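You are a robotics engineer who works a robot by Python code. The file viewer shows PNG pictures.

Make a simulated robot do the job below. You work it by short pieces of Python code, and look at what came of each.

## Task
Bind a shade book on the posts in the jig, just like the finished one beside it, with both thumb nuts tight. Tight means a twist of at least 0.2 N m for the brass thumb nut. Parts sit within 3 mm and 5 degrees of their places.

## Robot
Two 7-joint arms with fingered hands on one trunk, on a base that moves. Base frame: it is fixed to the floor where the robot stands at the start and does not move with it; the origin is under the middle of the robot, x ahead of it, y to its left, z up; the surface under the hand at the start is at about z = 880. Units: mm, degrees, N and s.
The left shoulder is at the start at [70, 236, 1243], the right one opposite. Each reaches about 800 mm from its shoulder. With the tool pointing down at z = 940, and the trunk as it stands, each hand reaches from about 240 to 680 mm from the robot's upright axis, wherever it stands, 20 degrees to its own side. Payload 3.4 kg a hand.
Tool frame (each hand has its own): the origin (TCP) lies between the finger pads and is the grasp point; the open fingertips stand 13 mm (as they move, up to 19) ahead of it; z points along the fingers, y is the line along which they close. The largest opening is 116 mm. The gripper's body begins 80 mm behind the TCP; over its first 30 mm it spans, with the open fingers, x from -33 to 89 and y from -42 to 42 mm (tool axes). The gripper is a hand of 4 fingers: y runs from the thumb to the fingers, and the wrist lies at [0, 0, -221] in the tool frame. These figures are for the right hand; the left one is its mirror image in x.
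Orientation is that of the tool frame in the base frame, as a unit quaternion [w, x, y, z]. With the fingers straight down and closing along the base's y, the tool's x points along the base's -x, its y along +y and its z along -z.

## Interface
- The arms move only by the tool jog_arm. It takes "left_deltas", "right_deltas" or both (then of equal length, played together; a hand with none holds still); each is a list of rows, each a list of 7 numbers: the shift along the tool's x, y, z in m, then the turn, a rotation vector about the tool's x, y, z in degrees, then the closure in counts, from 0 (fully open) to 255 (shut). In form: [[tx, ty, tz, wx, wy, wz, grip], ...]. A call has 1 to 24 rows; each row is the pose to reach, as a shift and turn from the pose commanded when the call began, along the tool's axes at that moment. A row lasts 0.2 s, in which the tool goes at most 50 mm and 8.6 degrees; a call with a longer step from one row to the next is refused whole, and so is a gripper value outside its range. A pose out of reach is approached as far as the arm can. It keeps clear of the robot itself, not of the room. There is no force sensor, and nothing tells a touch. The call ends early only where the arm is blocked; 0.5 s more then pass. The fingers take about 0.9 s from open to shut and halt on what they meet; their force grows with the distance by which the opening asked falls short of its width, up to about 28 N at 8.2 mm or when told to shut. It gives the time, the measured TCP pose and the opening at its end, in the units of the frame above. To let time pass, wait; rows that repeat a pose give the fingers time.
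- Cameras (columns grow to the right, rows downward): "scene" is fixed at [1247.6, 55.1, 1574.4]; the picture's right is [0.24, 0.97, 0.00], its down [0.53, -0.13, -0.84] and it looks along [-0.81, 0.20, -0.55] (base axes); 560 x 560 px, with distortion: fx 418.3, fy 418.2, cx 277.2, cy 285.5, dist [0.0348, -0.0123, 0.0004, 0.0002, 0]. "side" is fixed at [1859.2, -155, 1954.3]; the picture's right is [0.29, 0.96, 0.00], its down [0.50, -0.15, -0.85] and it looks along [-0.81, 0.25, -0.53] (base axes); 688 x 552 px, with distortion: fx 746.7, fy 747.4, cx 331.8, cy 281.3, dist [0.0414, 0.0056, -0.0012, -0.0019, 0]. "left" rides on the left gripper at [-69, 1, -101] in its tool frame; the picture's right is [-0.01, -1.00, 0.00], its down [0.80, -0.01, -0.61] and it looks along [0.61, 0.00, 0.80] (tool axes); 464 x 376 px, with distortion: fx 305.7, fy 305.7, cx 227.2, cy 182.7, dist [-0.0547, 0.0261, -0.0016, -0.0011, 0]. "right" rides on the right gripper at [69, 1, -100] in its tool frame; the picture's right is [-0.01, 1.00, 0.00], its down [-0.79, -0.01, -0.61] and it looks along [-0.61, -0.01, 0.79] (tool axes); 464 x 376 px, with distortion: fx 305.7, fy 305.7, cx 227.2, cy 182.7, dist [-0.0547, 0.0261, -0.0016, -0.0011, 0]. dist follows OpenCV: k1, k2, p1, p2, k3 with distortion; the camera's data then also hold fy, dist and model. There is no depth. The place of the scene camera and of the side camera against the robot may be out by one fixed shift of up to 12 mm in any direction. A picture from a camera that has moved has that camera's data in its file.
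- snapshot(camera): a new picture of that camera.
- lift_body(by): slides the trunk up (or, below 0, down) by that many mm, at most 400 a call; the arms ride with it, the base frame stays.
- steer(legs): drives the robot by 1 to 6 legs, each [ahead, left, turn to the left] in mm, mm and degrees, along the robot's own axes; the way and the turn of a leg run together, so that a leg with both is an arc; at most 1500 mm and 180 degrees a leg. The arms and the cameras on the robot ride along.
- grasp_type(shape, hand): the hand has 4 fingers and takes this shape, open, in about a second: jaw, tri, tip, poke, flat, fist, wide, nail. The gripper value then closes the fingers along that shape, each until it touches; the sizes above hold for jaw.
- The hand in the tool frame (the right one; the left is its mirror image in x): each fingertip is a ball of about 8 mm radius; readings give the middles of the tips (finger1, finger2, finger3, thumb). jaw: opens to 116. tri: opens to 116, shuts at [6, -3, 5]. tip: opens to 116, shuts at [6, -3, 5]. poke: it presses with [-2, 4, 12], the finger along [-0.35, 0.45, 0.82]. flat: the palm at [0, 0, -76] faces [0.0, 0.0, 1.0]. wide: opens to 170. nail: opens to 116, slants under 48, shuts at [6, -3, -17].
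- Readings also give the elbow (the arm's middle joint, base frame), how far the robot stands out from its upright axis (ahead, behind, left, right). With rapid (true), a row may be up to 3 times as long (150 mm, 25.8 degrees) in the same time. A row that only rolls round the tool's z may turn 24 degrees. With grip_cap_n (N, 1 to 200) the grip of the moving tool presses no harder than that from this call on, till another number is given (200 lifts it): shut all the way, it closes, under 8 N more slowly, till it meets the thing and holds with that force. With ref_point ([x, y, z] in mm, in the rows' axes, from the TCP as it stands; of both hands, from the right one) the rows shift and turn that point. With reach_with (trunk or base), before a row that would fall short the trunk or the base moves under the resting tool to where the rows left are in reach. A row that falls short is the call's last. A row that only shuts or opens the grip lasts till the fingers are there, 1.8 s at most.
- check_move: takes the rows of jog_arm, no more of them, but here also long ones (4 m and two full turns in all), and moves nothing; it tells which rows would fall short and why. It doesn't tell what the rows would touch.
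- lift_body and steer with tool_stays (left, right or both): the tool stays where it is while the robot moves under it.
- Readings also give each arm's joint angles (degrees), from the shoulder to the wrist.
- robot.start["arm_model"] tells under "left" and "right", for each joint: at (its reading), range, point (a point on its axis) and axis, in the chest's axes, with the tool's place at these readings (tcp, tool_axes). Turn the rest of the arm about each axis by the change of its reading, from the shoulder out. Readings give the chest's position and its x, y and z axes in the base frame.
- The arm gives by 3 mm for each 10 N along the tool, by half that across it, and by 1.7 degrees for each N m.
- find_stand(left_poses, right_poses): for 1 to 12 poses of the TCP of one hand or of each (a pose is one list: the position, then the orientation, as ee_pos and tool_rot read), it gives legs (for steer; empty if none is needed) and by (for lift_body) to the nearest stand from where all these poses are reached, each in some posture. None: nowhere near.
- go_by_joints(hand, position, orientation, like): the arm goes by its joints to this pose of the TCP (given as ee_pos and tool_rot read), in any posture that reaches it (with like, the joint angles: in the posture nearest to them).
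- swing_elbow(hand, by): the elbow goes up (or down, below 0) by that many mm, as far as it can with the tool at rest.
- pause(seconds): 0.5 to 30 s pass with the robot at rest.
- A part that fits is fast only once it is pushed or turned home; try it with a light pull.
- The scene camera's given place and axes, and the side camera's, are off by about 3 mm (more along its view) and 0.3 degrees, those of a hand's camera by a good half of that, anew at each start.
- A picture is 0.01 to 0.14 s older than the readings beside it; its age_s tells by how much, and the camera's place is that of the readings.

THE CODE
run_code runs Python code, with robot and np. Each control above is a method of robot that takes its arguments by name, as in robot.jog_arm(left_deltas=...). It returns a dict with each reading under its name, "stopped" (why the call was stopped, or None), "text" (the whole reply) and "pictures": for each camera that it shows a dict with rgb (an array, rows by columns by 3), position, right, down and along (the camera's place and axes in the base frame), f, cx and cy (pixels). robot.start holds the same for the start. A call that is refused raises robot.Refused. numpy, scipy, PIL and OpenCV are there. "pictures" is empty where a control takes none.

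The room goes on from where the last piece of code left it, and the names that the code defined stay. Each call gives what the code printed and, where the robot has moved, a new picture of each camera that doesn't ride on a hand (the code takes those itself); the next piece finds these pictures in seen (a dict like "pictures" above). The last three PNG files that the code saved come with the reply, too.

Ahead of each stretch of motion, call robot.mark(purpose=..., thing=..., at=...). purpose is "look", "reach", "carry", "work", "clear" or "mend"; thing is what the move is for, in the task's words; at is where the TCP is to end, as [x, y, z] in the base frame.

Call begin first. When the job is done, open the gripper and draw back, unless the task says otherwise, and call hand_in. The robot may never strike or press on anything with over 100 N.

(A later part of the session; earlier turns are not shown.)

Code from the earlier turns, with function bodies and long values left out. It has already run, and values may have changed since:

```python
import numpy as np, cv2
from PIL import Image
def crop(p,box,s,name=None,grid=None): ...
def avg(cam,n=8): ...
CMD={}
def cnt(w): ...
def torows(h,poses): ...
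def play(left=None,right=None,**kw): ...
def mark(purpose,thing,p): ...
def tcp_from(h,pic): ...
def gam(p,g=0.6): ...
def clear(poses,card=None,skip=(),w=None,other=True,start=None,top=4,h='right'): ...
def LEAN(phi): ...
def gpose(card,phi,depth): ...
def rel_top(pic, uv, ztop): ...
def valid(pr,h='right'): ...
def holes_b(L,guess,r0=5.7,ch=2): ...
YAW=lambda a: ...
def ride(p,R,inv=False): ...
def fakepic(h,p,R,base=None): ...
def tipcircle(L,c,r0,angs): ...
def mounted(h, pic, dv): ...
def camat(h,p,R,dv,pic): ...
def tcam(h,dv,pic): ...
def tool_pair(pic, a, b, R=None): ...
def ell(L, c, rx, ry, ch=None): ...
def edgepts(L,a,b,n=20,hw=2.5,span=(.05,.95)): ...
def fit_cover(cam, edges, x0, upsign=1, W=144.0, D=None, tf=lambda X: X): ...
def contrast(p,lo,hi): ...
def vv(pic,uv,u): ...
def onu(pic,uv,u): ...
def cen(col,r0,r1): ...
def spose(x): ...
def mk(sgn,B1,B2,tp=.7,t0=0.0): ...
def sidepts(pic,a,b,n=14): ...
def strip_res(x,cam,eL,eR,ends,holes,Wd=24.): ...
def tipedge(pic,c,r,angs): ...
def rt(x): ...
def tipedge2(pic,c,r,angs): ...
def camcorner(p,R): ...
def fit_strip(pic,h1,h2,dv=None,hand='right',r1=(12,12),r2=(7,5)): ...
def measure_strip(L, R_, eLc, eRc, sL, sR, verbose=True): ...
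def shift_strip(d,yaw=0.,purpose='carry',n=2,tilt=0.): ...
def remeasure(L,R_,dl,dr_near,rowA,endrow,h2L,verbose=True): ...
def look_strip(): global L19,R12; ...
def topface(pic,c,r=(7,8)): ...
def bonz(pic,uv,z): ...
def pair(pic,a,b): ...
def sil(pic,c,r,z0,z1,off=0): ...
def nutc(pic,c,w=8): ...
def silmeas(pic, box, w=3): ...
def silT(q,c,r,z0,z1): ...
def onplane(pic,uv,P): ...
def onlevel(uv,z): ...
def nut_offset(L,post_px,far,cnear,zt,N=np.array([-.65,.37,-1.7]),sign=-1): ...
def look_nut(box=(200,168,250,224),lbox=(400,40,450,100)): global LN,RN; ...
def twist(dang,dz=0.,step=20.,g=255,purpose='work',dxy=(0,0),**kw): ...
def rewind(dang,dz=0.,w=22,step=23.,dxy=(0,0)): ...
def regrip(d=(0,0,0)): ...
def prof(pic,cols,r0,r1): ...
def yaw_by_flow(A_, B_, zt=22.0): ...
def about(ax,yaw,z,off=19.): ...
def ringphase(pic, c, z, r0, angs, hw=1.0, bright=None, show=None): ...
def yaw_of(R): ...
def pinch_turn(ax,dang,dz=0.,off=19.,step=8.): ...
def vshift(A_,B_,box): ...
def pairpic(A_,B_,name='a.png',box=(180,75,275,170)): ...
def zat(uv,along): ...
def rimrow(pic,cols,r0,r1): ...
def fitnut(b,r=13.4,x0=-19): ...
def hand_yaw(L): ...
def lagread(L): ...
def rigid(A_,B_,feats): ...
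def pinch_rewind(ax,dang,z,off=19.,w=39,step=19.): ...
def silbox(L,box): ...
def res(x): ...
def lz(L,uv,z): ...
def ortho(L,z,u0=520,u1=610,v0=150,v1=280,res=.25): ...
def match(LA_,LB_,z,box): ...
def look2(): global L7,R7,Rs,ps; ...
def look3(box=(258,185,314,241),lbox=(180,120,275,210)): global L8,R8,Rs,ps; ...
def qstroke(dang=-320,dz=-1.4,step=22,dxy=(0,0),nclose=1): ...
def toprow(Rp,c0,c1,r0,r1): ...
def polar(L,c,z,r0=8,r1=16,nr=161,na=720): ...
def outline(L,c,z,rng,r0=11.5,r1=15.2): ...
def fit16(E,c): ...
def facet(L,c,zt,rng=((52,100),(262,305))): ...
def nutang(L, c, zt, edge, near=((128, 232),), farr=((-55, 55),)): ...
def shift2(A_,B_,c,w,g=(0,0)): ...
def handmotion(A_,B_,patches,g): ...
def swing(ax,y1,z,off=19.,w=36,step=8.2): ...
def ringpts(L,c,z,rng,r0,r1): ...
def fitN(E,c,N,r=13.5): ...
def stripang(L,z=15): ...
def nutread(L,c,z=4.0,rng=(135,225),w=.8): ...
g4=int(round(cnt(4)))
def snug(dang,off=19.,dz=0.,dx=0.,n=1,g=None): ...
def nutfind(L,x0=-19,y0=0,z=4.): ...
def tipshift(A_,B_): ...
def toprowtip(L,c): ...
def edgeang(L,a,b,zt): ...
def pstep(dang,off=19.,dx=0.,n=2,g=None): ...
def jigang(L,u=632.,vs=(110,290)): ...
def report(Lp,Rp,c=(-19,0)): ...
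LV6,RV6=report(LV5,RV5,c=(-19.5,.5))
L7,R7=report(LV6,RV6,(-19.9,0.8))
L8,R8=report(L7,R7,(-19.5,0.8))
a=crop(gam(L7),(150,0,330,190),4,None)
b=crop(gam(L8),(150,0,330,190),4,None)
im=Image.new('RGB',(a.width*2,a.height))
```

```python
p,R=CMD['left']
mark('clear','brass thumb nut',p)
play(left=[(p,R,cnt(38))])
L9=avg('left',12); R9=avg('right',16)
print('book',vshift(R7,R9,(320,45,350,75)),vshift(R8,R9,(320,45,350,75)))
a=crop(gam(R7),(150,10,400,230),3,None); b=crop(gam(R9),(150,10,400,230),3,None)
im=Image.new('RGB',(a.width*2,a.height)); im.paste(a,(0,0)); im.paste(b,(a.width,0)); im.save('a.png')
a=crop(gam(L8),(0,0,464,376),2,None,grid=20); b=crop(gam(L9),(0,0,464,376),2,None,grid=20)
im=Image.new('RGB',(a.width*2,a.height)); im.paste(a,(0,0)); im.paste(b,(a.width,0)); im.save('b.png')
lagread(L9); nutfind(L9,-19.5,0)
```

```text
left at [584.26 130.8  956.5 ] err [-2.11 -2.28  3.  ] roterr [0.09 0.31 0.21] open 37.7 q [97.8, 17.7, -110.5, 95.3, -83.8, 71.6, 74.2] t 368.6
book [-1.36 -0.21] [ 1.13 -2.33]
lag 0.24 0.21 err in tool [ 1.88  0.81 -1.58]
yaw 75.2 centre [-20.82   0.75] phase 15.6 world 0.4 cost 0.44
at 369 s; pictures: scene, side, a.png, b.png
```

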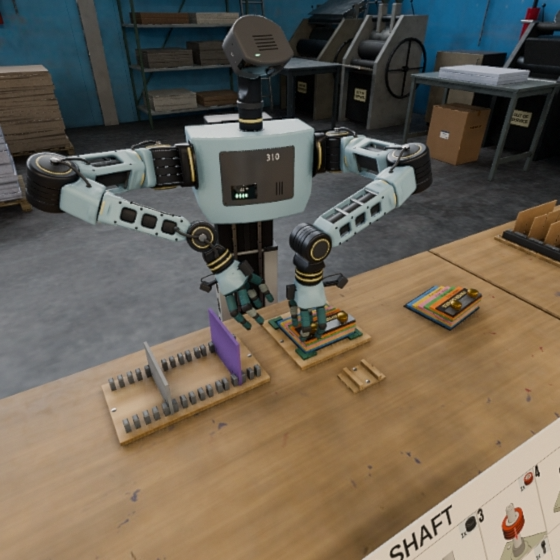

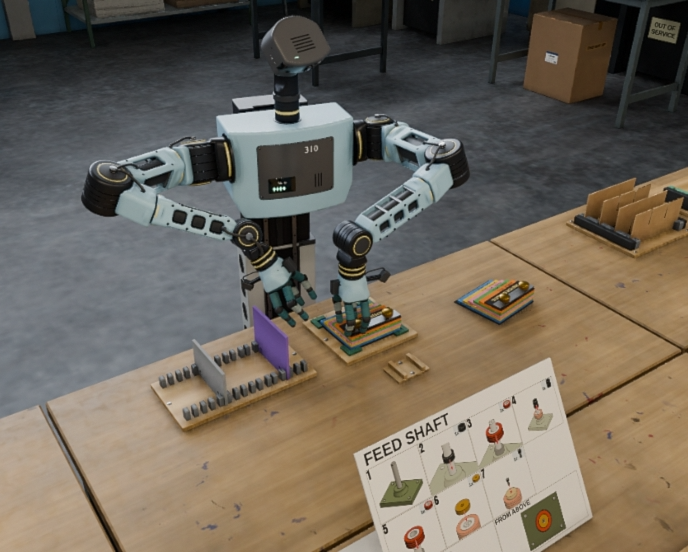

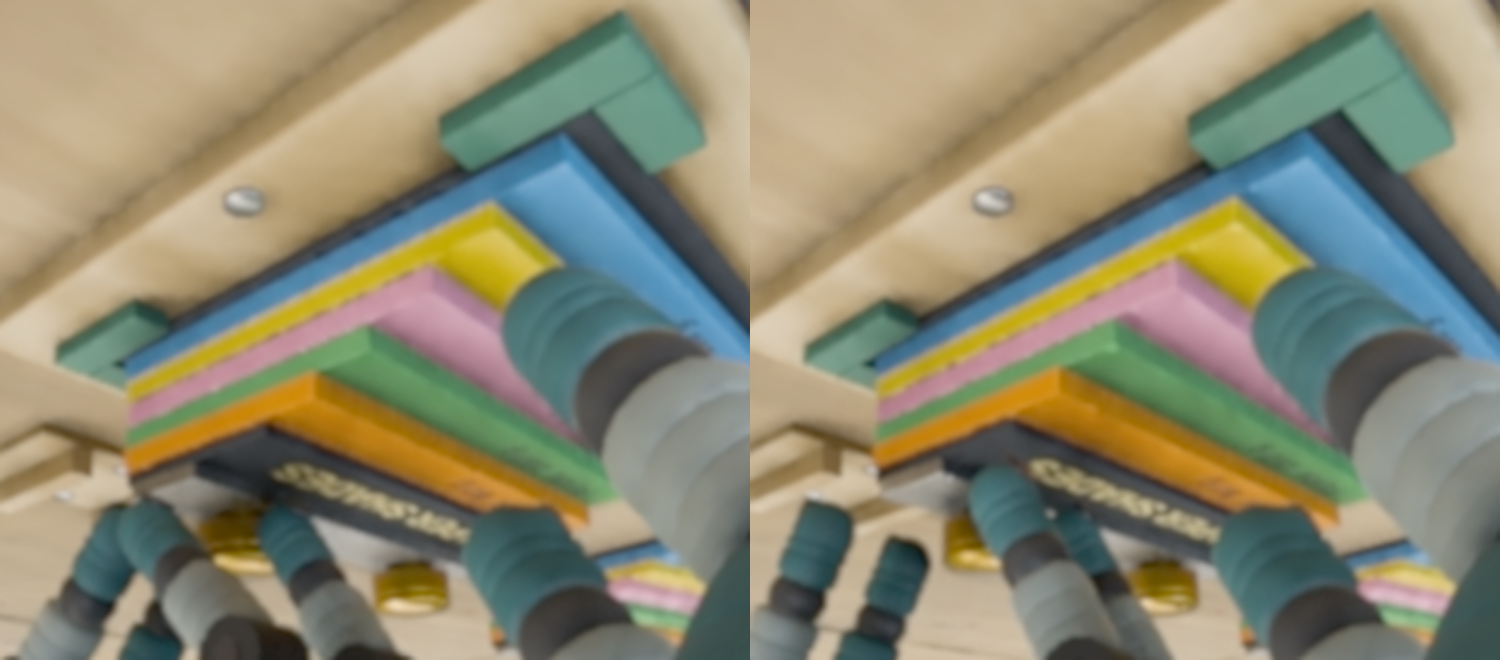

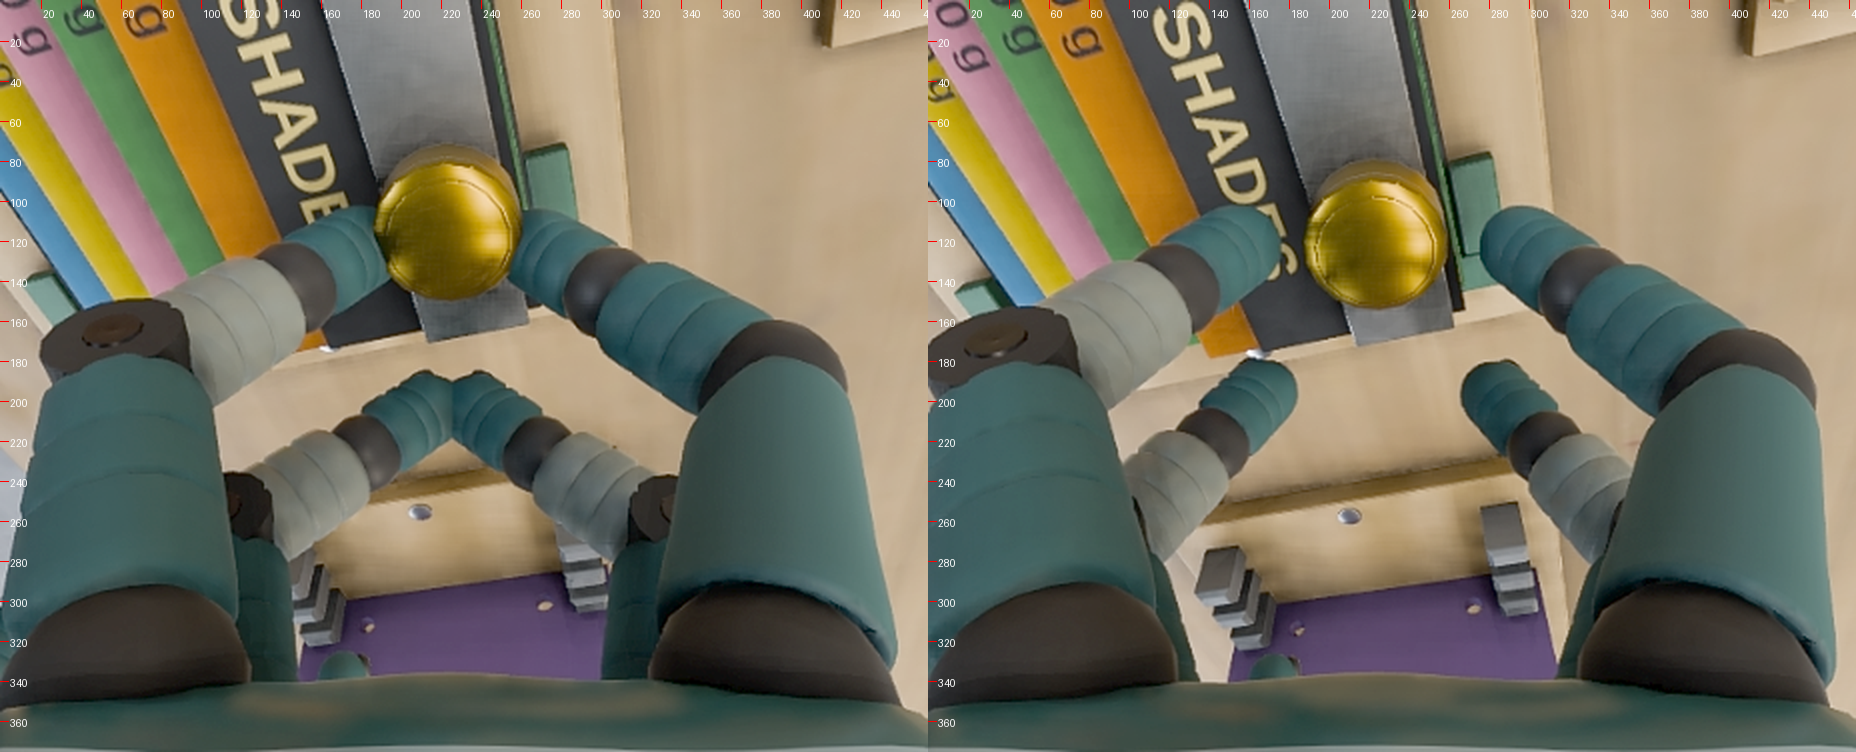

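```python
pat=[(425,14,12,890),(285,147,10,890),(210,256,8,890),(272,302,8,990),(183,313,8,990),(285,262,12,900),(272,76,8,900),(17,140,8,900)]
try:
    x=handmotion(L8,L9,pat,(0,2))
except Exception as e: print(e)
```

```text
(425, 14) [-3.47  4.42]; (285, 147) [-6.31  3.04]; (210, 256) [0.56 2.18]; (272, 302) [0.56 1.63]; (183, 313) [0.96 1.81]; (285, 262) [-1.51  2.91]; (272, 76) [-0.32  4.31]; (17, 140) [2.21 4.73]; 
shift [-2.25 -0.09 -0.65] turn about tool x,y,z [ 0.33 -0.37  0.11] rms 1.4324831624202532
at 369 s; pictures: none, as the robot has not moved
```

```python
pat=[(420,16,9,884),(210,256,7,890),(272,302,6,975),(183,313,6,975),(277,75,5,898),(17,139,5,898),(240,238,7,885),(305,40,9,888)]
x=handmotion(L8,L9,pat[:6],(0,3))
print(tcp_from('left',L8)[0]-tcp_from('left',L9)[0])
a=crop(gam(L8),(130,230,330,340),4,None,grid=20); b=crop(gam(L9),(130,230,330,340),4,None,grid=20)
im=Image.new('RGB',(a.width*2,a.height)); im.paste(a,(0,0)); im.paste(b,(a.width,0)); im.save('b.png')
```

```text
(420, 16) [-3.44  4.39]; (210, 256) [0.56 2.18]; (272, 302) [0.57 1.63]; (183, 313) [0.96 1.81]; (277, 75) [-1.47  4.55]; (17, 139) [1.87 4.91]; 
shift [-2.41 -0.02 -0.55] turn about tool x,y,z [ 0.21 -0.22  0.29] rms 0.21789824433586436
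[-2.82 -2.12  0.25]
at 369 s; pictures: b.png
```

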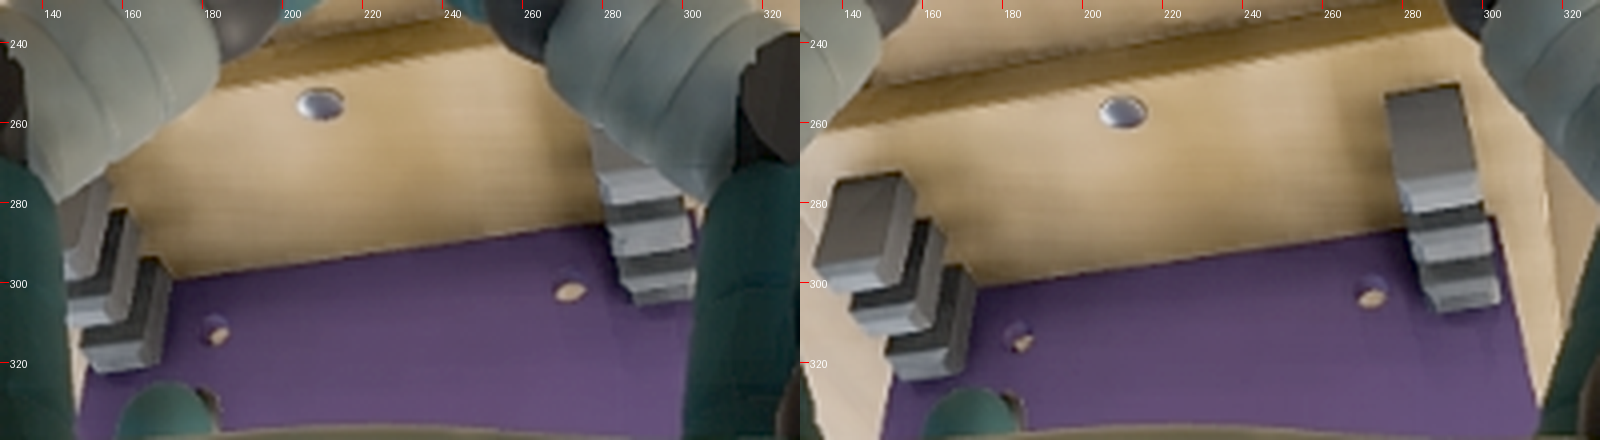

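```python
pl,Rl=CMD['left']
ax1=pl+Rl@np.array([-19,0,0]); print(ax1)
swing(ax1,114,953.5,w=36)
LA=avg('left',12); RA=avg('right',16)
lagread(LA); nutfind(LA,-19.5,0); print('thumb row',round(toprowtip(LA,285),2))
pairpic(L7,LA,box=(170,65,285,170))
crop(gam(LA),(0,0,464,376),2,'b.png')
```

```text
[591.28 151.43 953.5 ]
left at [596.52 131.26 953.8 ] err [-2.49 -2.82  0.3 ] roterr [ 0.09 -0.08  0.07] open 36.0 q [99.9, 16.9, -112.7, 93.1, -81.3, 69.9, 110.7] t 370.5
lag 0.14 0.07 err in tool [0.67 3.25 0.56]
yaw 114.1 centre [-20.75  -0.77] phase 15.7 world 1.6 cost 0.6
thumb row 104.91
at 370 s; pictures: scene, side, a.png, b.png
```

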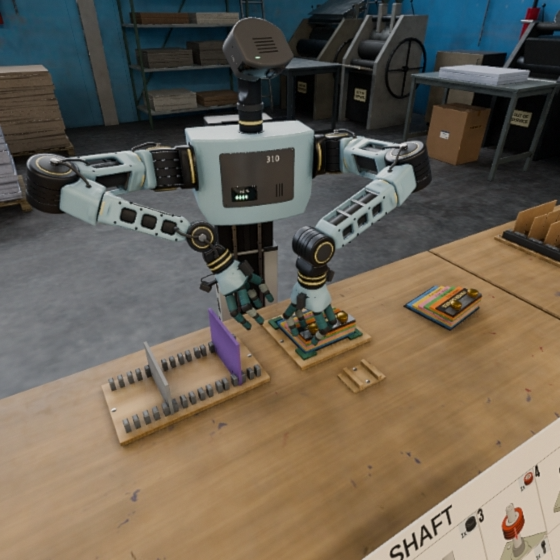

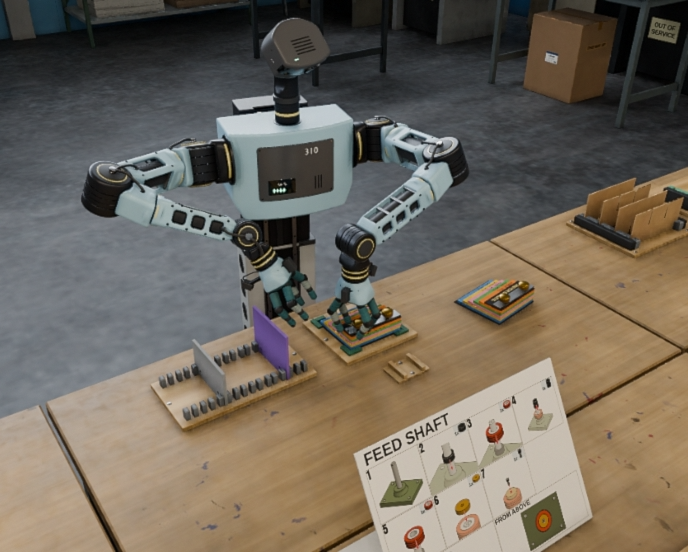

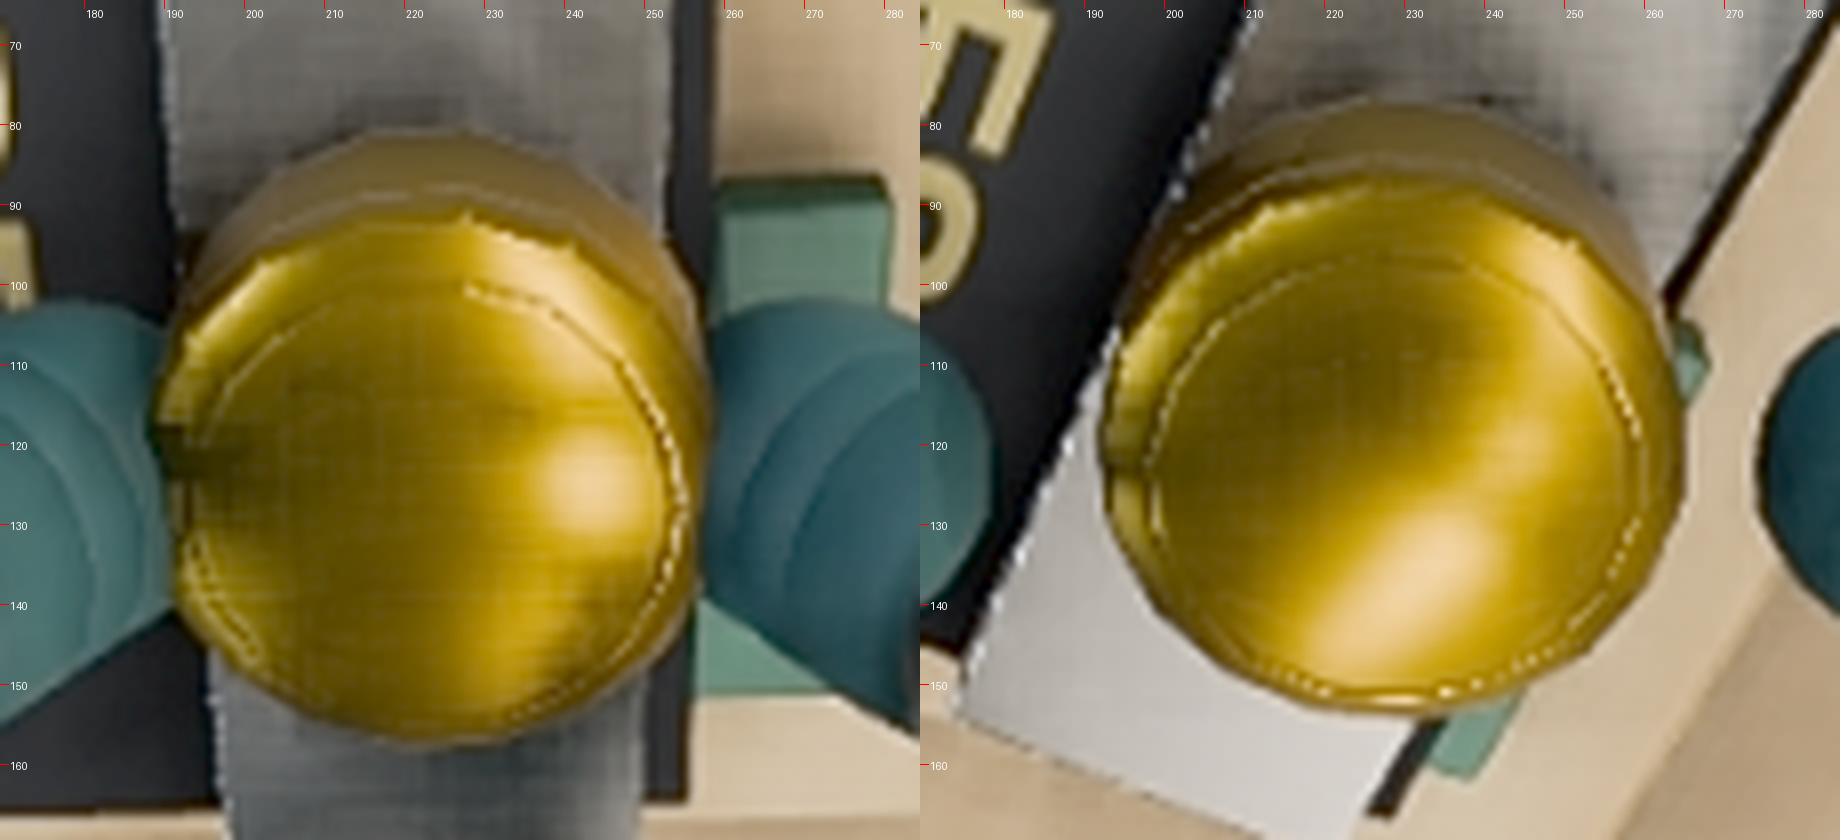

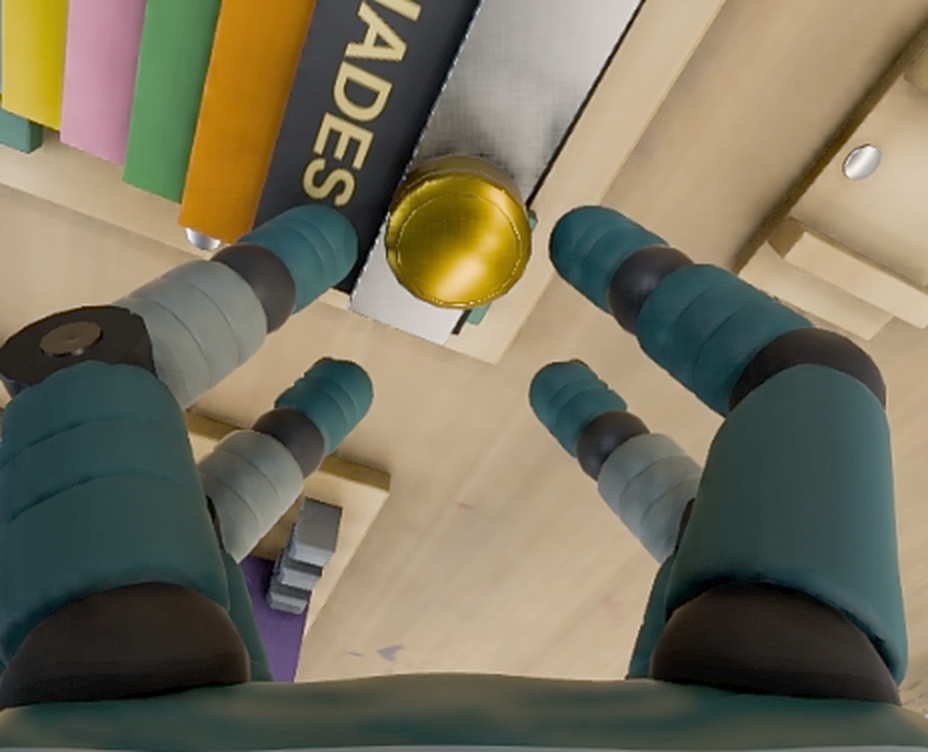

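```python
pl,Rl=CMD['left']
p=pl+Rl@np.array([-2.2,-0.9,0])
mark('reach','brass thumb nut',p)
play(left=[(p,Rl,cnt(33)),(p,Rl,cnt(33)),(p,Rl,g4)])
LB,RB=report(LA,RA,(-19,0))
```

```text
left at [597.35 136.75 952.  ] err [-1.58  0.3  -1.5 ] roterr [-0.17  0.15  0.07] open 19.4 q [100.0, 17.7, -112.7, 93.8, -81.2, 69.8, 110.7] t 372.9
[[-18.5, 18.3, 4.0], [18.8, 4.8, -0.5], [19.6, -4.9, 0.3], [-19.2, -16.9, 4.0]]
book [0.13 0.28]
lag 0.34 0.07 err in tool [-0.58  1.96  1.  ]
yaw 114.3 centre [-18.58   0.53] phase 16.1 world 1.7 cost 0.16
thumb row 103.81 finger row 101.9
at 373 s; pictures: scene, side, a.png
```

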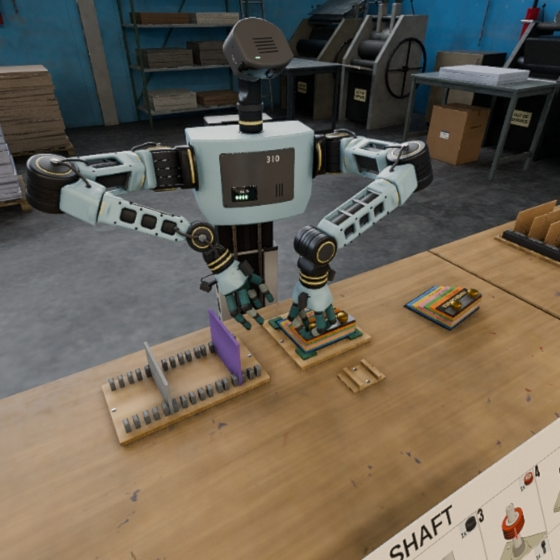

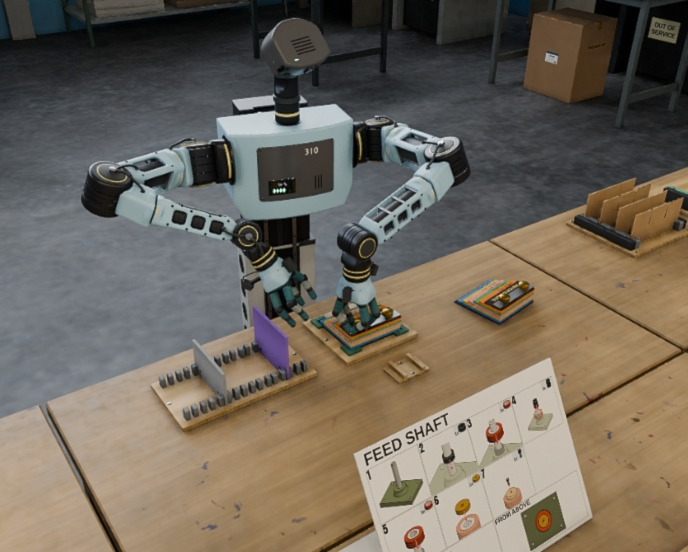

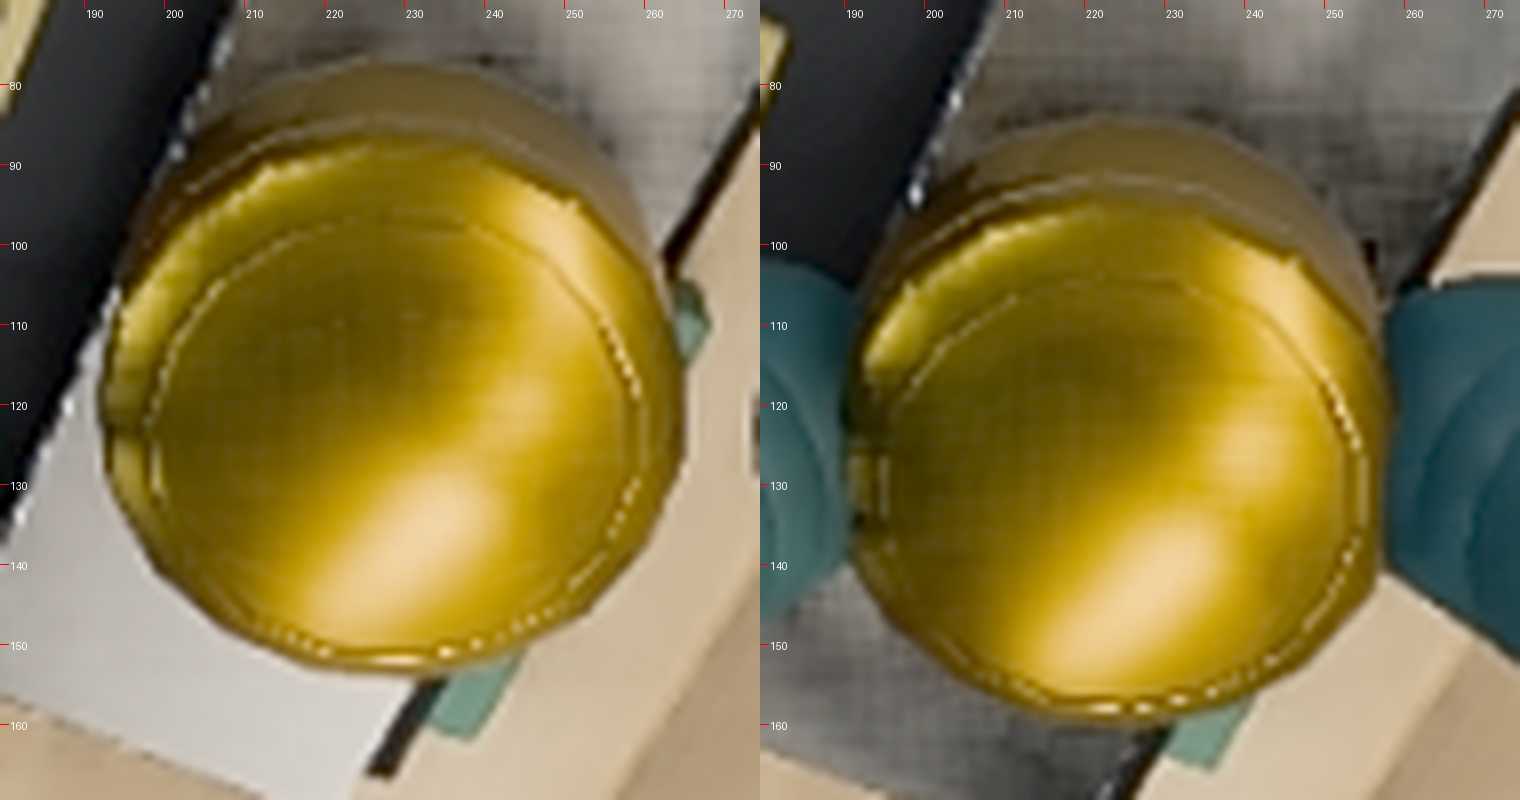

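```python
snug(-13)
LC,RC=report(LB,RB,(-19,0.5))
```

```text
left at [592.69 134.83 954.  ] err [-2.14 -0.33  0.5 ] roterr [0.09 0.08 0.25] open 18.8 q [99.5, 17.8, -112.1, 94.6, -82.0, 70.3, 98.6] t 373.8
[[-18.5, 18.3, 4.0], [18.8, 4.8, -0.5], [19.6, -4.9, 0.3], [-20.1, -15.7, 2.2]]
book [-0.48 -0.73]
lag 0.18 0.25 err in tool [-0.55  2.04 -0.14]
yaw 101.2 centre [-15.66   0.72] phase 4.2 world 3.1 cost 0.23
thumb row 101.6 finger row 102.19
at 374 s; pictures: scene, side, a.png
```

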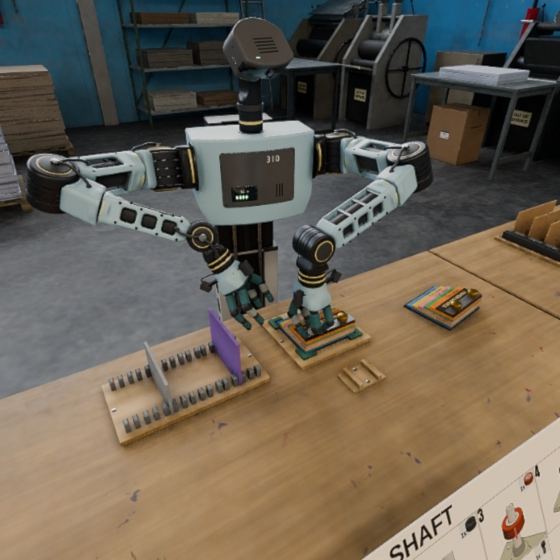

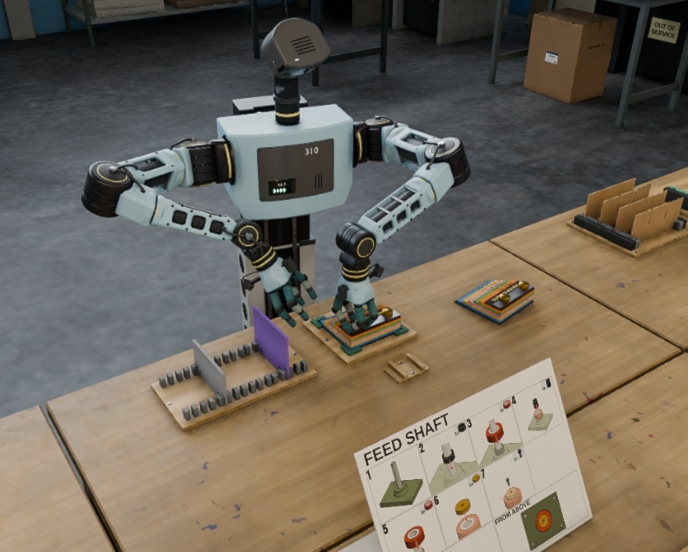

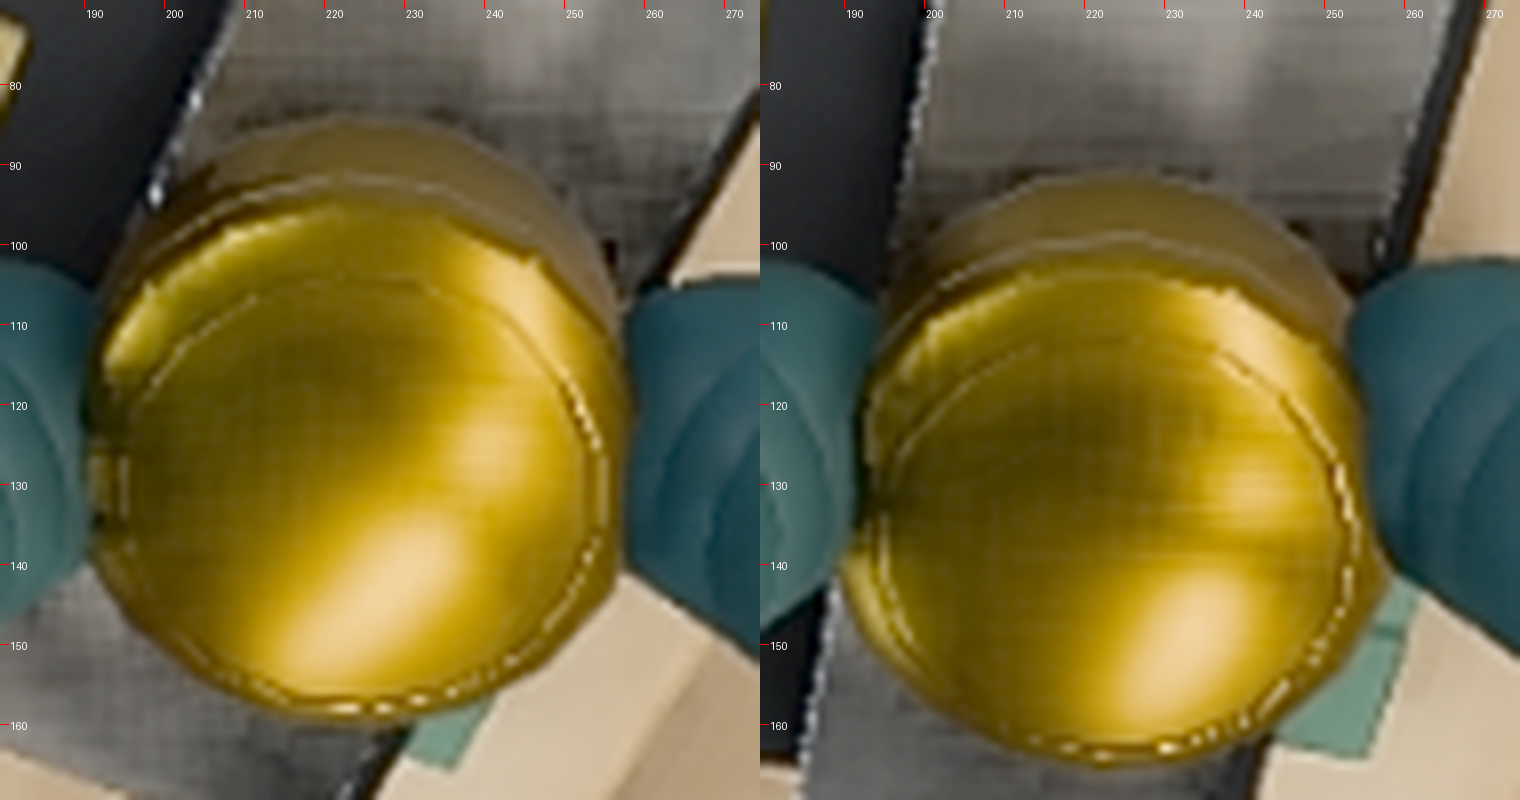

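```python
p,R=CMD['left']
mark('clear','brass thumb nut',p)
play(left=[(p,R,cnt(40))])
LD=avg('left',12); RD=avg('right',16)
print('book',vshift(RB,RD,(320,45,350,75)))
a=crop(gam(LC),(0,0,464,376),2,None,grid=20); b=crop(gam(LD),(0,0,464,376),2,None,grid=20)
im=Image.new('RGB',(a.width*2,a.height)); im.paste(a,(0,0)); im.paste(b,(a.width,0)); im.save('b.png')
lagread(LD); nutfind(LD,-17.5,0)
```

```text
left at [592.83 133.22 954.6 ] err [-2.   -1.94  1.1 ] roterr [ 0.17  0.15 -0.16] open 39.2 q [99.6, 17.6, -112.0, 94.2, -81.8, 70.6, 98.2] t 375.5
book [-0.15 -0.43]
lag 0.03 -0.16 err in tool [ 0.68  2.22 -0.19]
yaw 101.0 centre [-20.25   0.71] phase 3.9 world 2.9 cost 0.51
at 376 s; pictures: scene, side, b.png
```

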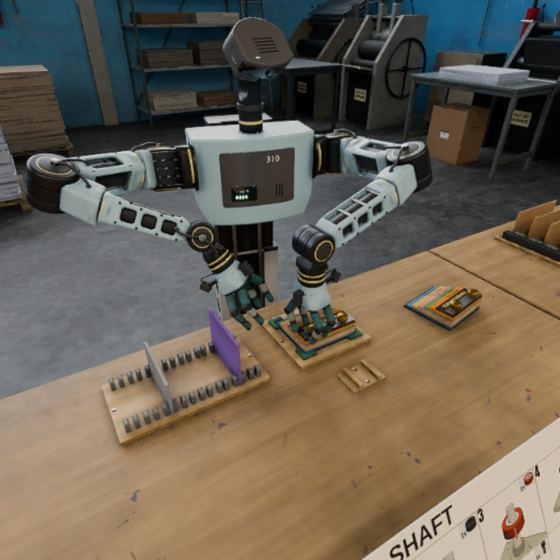

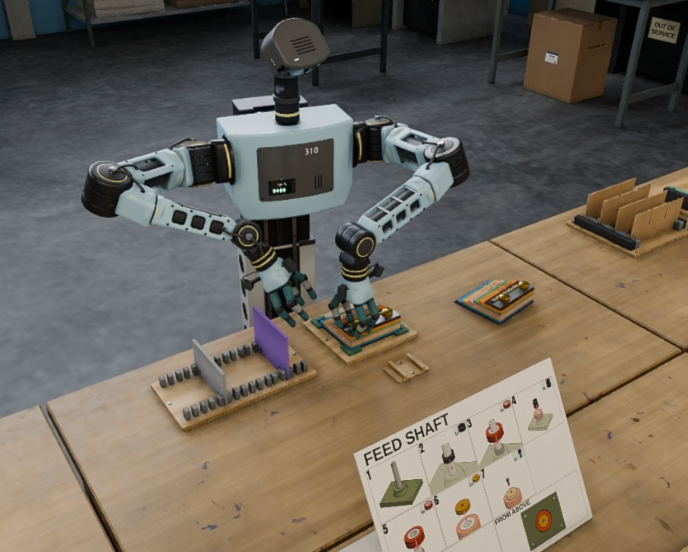

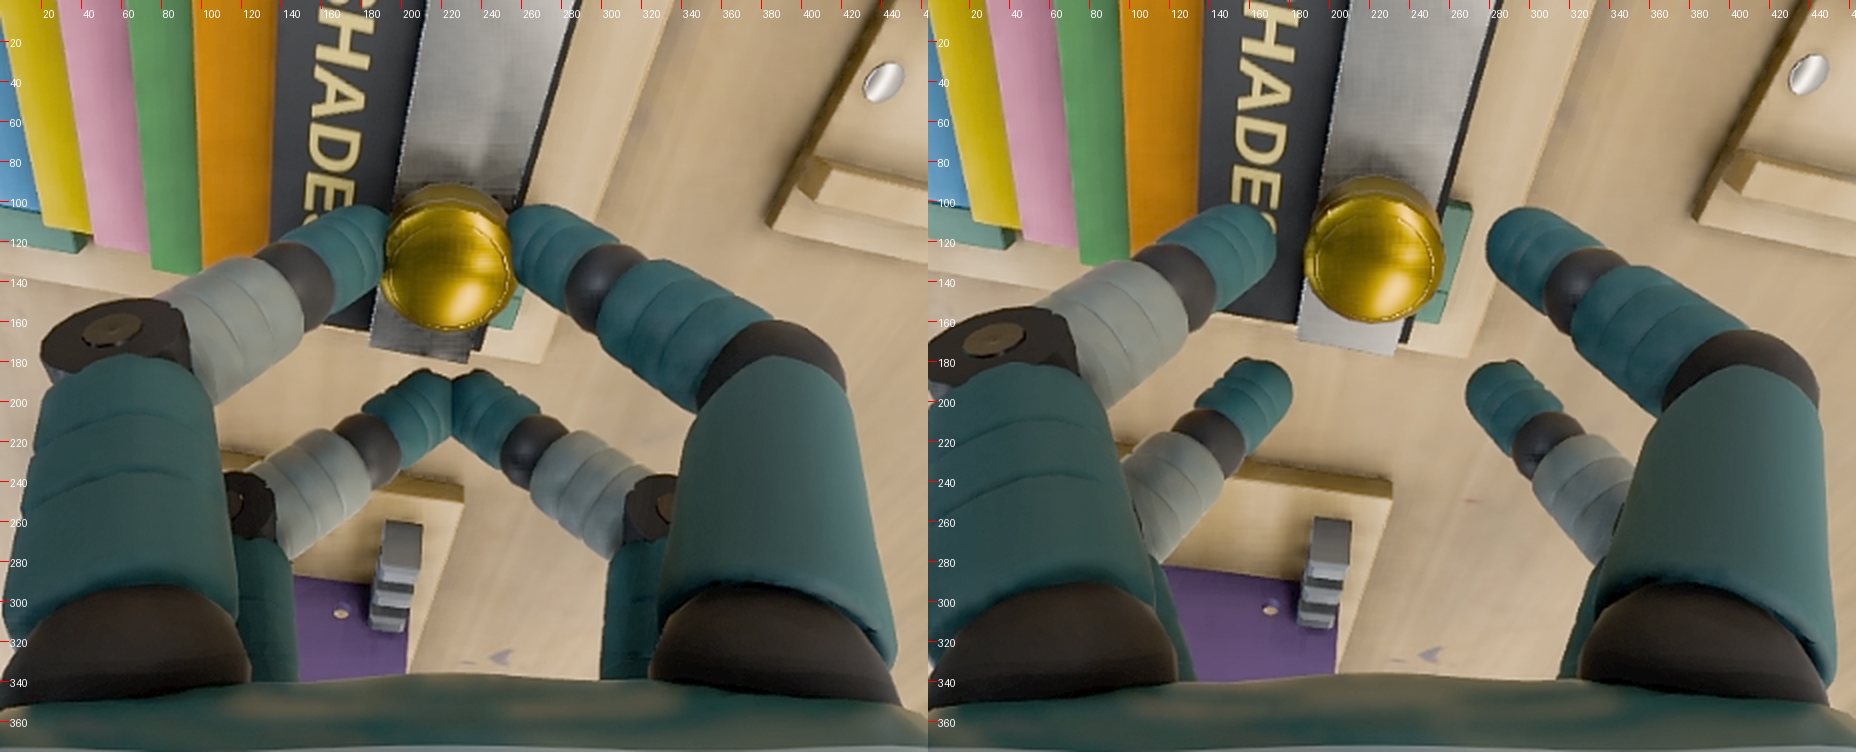

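```python
pat=[(441,41,12,888),(390,110,9,886),(412,84,8,895),(226,248,8,888),(200,266,9,915),(170,306,6,975),(250,329,7,878),(268,178,6,886),(30,122,6,895)]
x=handmotion(LC,LD,pat,(0,-2))
```

```text
(441, 41) [-1.52 -3.93]; (390, 110) [-1.08 -3.31]; (412, 84) [-1.33 -3.75]; (226, 248) [ 0.41 -1.85]; (200, 266) [ 0.43 -1.69]; (170, 306) [ 0.66 -1.64]; (250, 329) [ 0.86 -1.3 ]; (268, 178) [-0.7  -2.58]; (30, 122) [ 0.22 -1.83]; 
shift [ 1.02 -0.13 -1.03] turn about tool x,y,z [ 0.24 -0.03  0.28] rms 0.36242170985781236
at 376 s; pictures: none, as the robot has not moved
```

```python
pl,Rl=CMD['left']; y0=yaw_of(Rl); a1=(pl+Rl@np.array([-19,0,0])); a2=np.array([589.5,235.8,953.5]); y1=-76.
sm=lambda t:(lambda u:u*u*(3-2*u))(np.clip(t,0,1))
N=15; pr=[]
for i in range(1,N+1):
    s=i/N
    y=y0+(y1-y0)*sm((s-.04)/.92)
    c=a1+(a2-a1)*sm((s-.16)/.62)
    z=953.5+23*(sm(s/.22)-sm((s-.74)/.26))
    p,R=about(c,y,z); pr.append((p,R,cnt(40)))
    print(i,np.round(p,1),round(y,1))
print(clear(pr,h='left'))
print(robot.check_move(left_deltas=torows('left',pr))['text'])
```

```text
1 [594.7 135.1 958.6] 100.6
2 [593.2 134.9 968.6] 95.9
3 [590.1 135.8 976. ] 86.8
4 [585.9 142.  976.5] 74.1
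5 [581.  153.3 976.5] 58.5
6 [576.3 168.7 976.5] 40.9
7 [572.8 187.  976.5] 22.1
8 [571.1 206.2 976.5] 2.9
9 [571.6 224.3 976.5] -15.9
10 [573.8 239.1 976.5] -33.5
11 [577.1 248.8 976.5] -49.1
12 [580.5 252.5 973.4] -61.8
13 [583.3 253.8 965.4] -70.9
14 [584.8 254.2 957.3] -75.6
15 [584.9 254.2 953.5] -76.0
15 rows; clearances [(('hand', 'st_black'), (5.5, 14.0)), (('hand', 'st_orange'), (9.5, 14.0)), (('hand', 'post234.5'), (12.5, 6.7)), (('hand', 'post150.5'), (13.0, 0.0))]
None
every row is in reach
left fingertips at the last pose, as now bent (base frame): [[518.0, 410.0, 949.0], [498.0, 443.0, 949.0], [450.0, 414.0, 949.0], [470.0, 381.0, 949.0]]
at 376 s; pictures: scene, side
```

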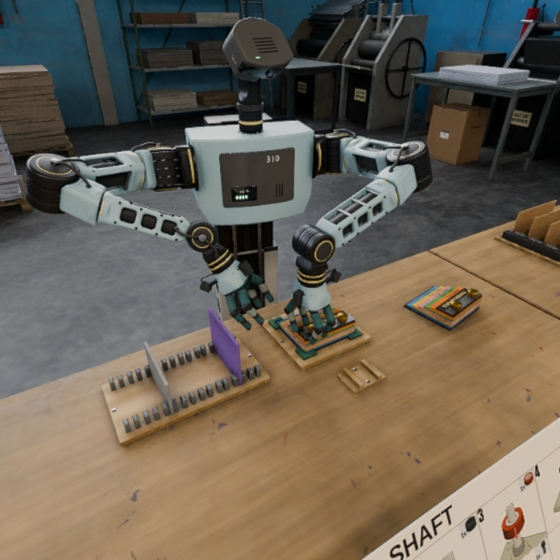

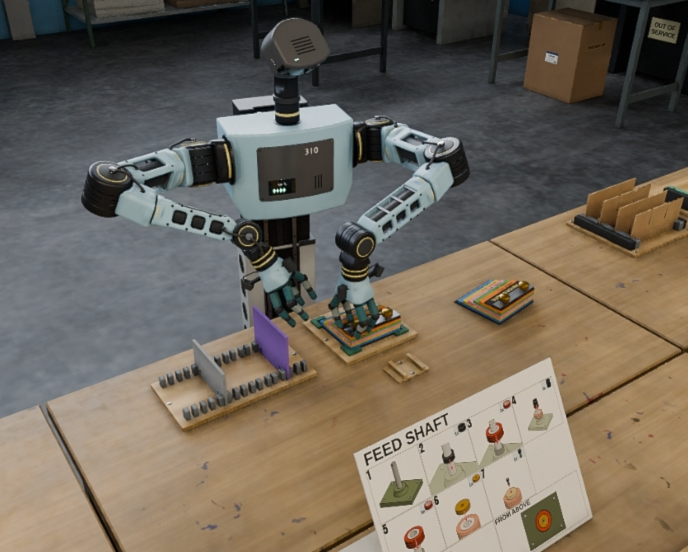

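```python
mark('reach','brass thumb nut',pr[-1][0])
play(left=pr,rapid=True)
LE=avg('left',12); RE=avg('right',16)
lagread(LE); nutfind(LE,-19.5,0); print('thumb row',round(toprowtip(LE,288),2))
pairpic(LB,LE,box=(170,65,285,170))
crop(gam(LE),(0,0,464,376),2,'b.png')
```

```text
left at [583.4  254.91 952.5 ] err [-1.5   0.68 -1.  ] roterr [ 0.17  0.32 -0.13] open 39.2 q [99.4, 43.1, -112.9, 115.2, -90.5, 72.3, -81.5] t 378.9
lag 0.02 -0.13 err in tool [ 1.35 -1.38  1.33]
yaw -76.0 centre [-18.71   0.08] phase 3.4 world 19.4 cost 0.18
thumb row 104.73
at 379 s; pictures: scene, side, a.png, b.png
```

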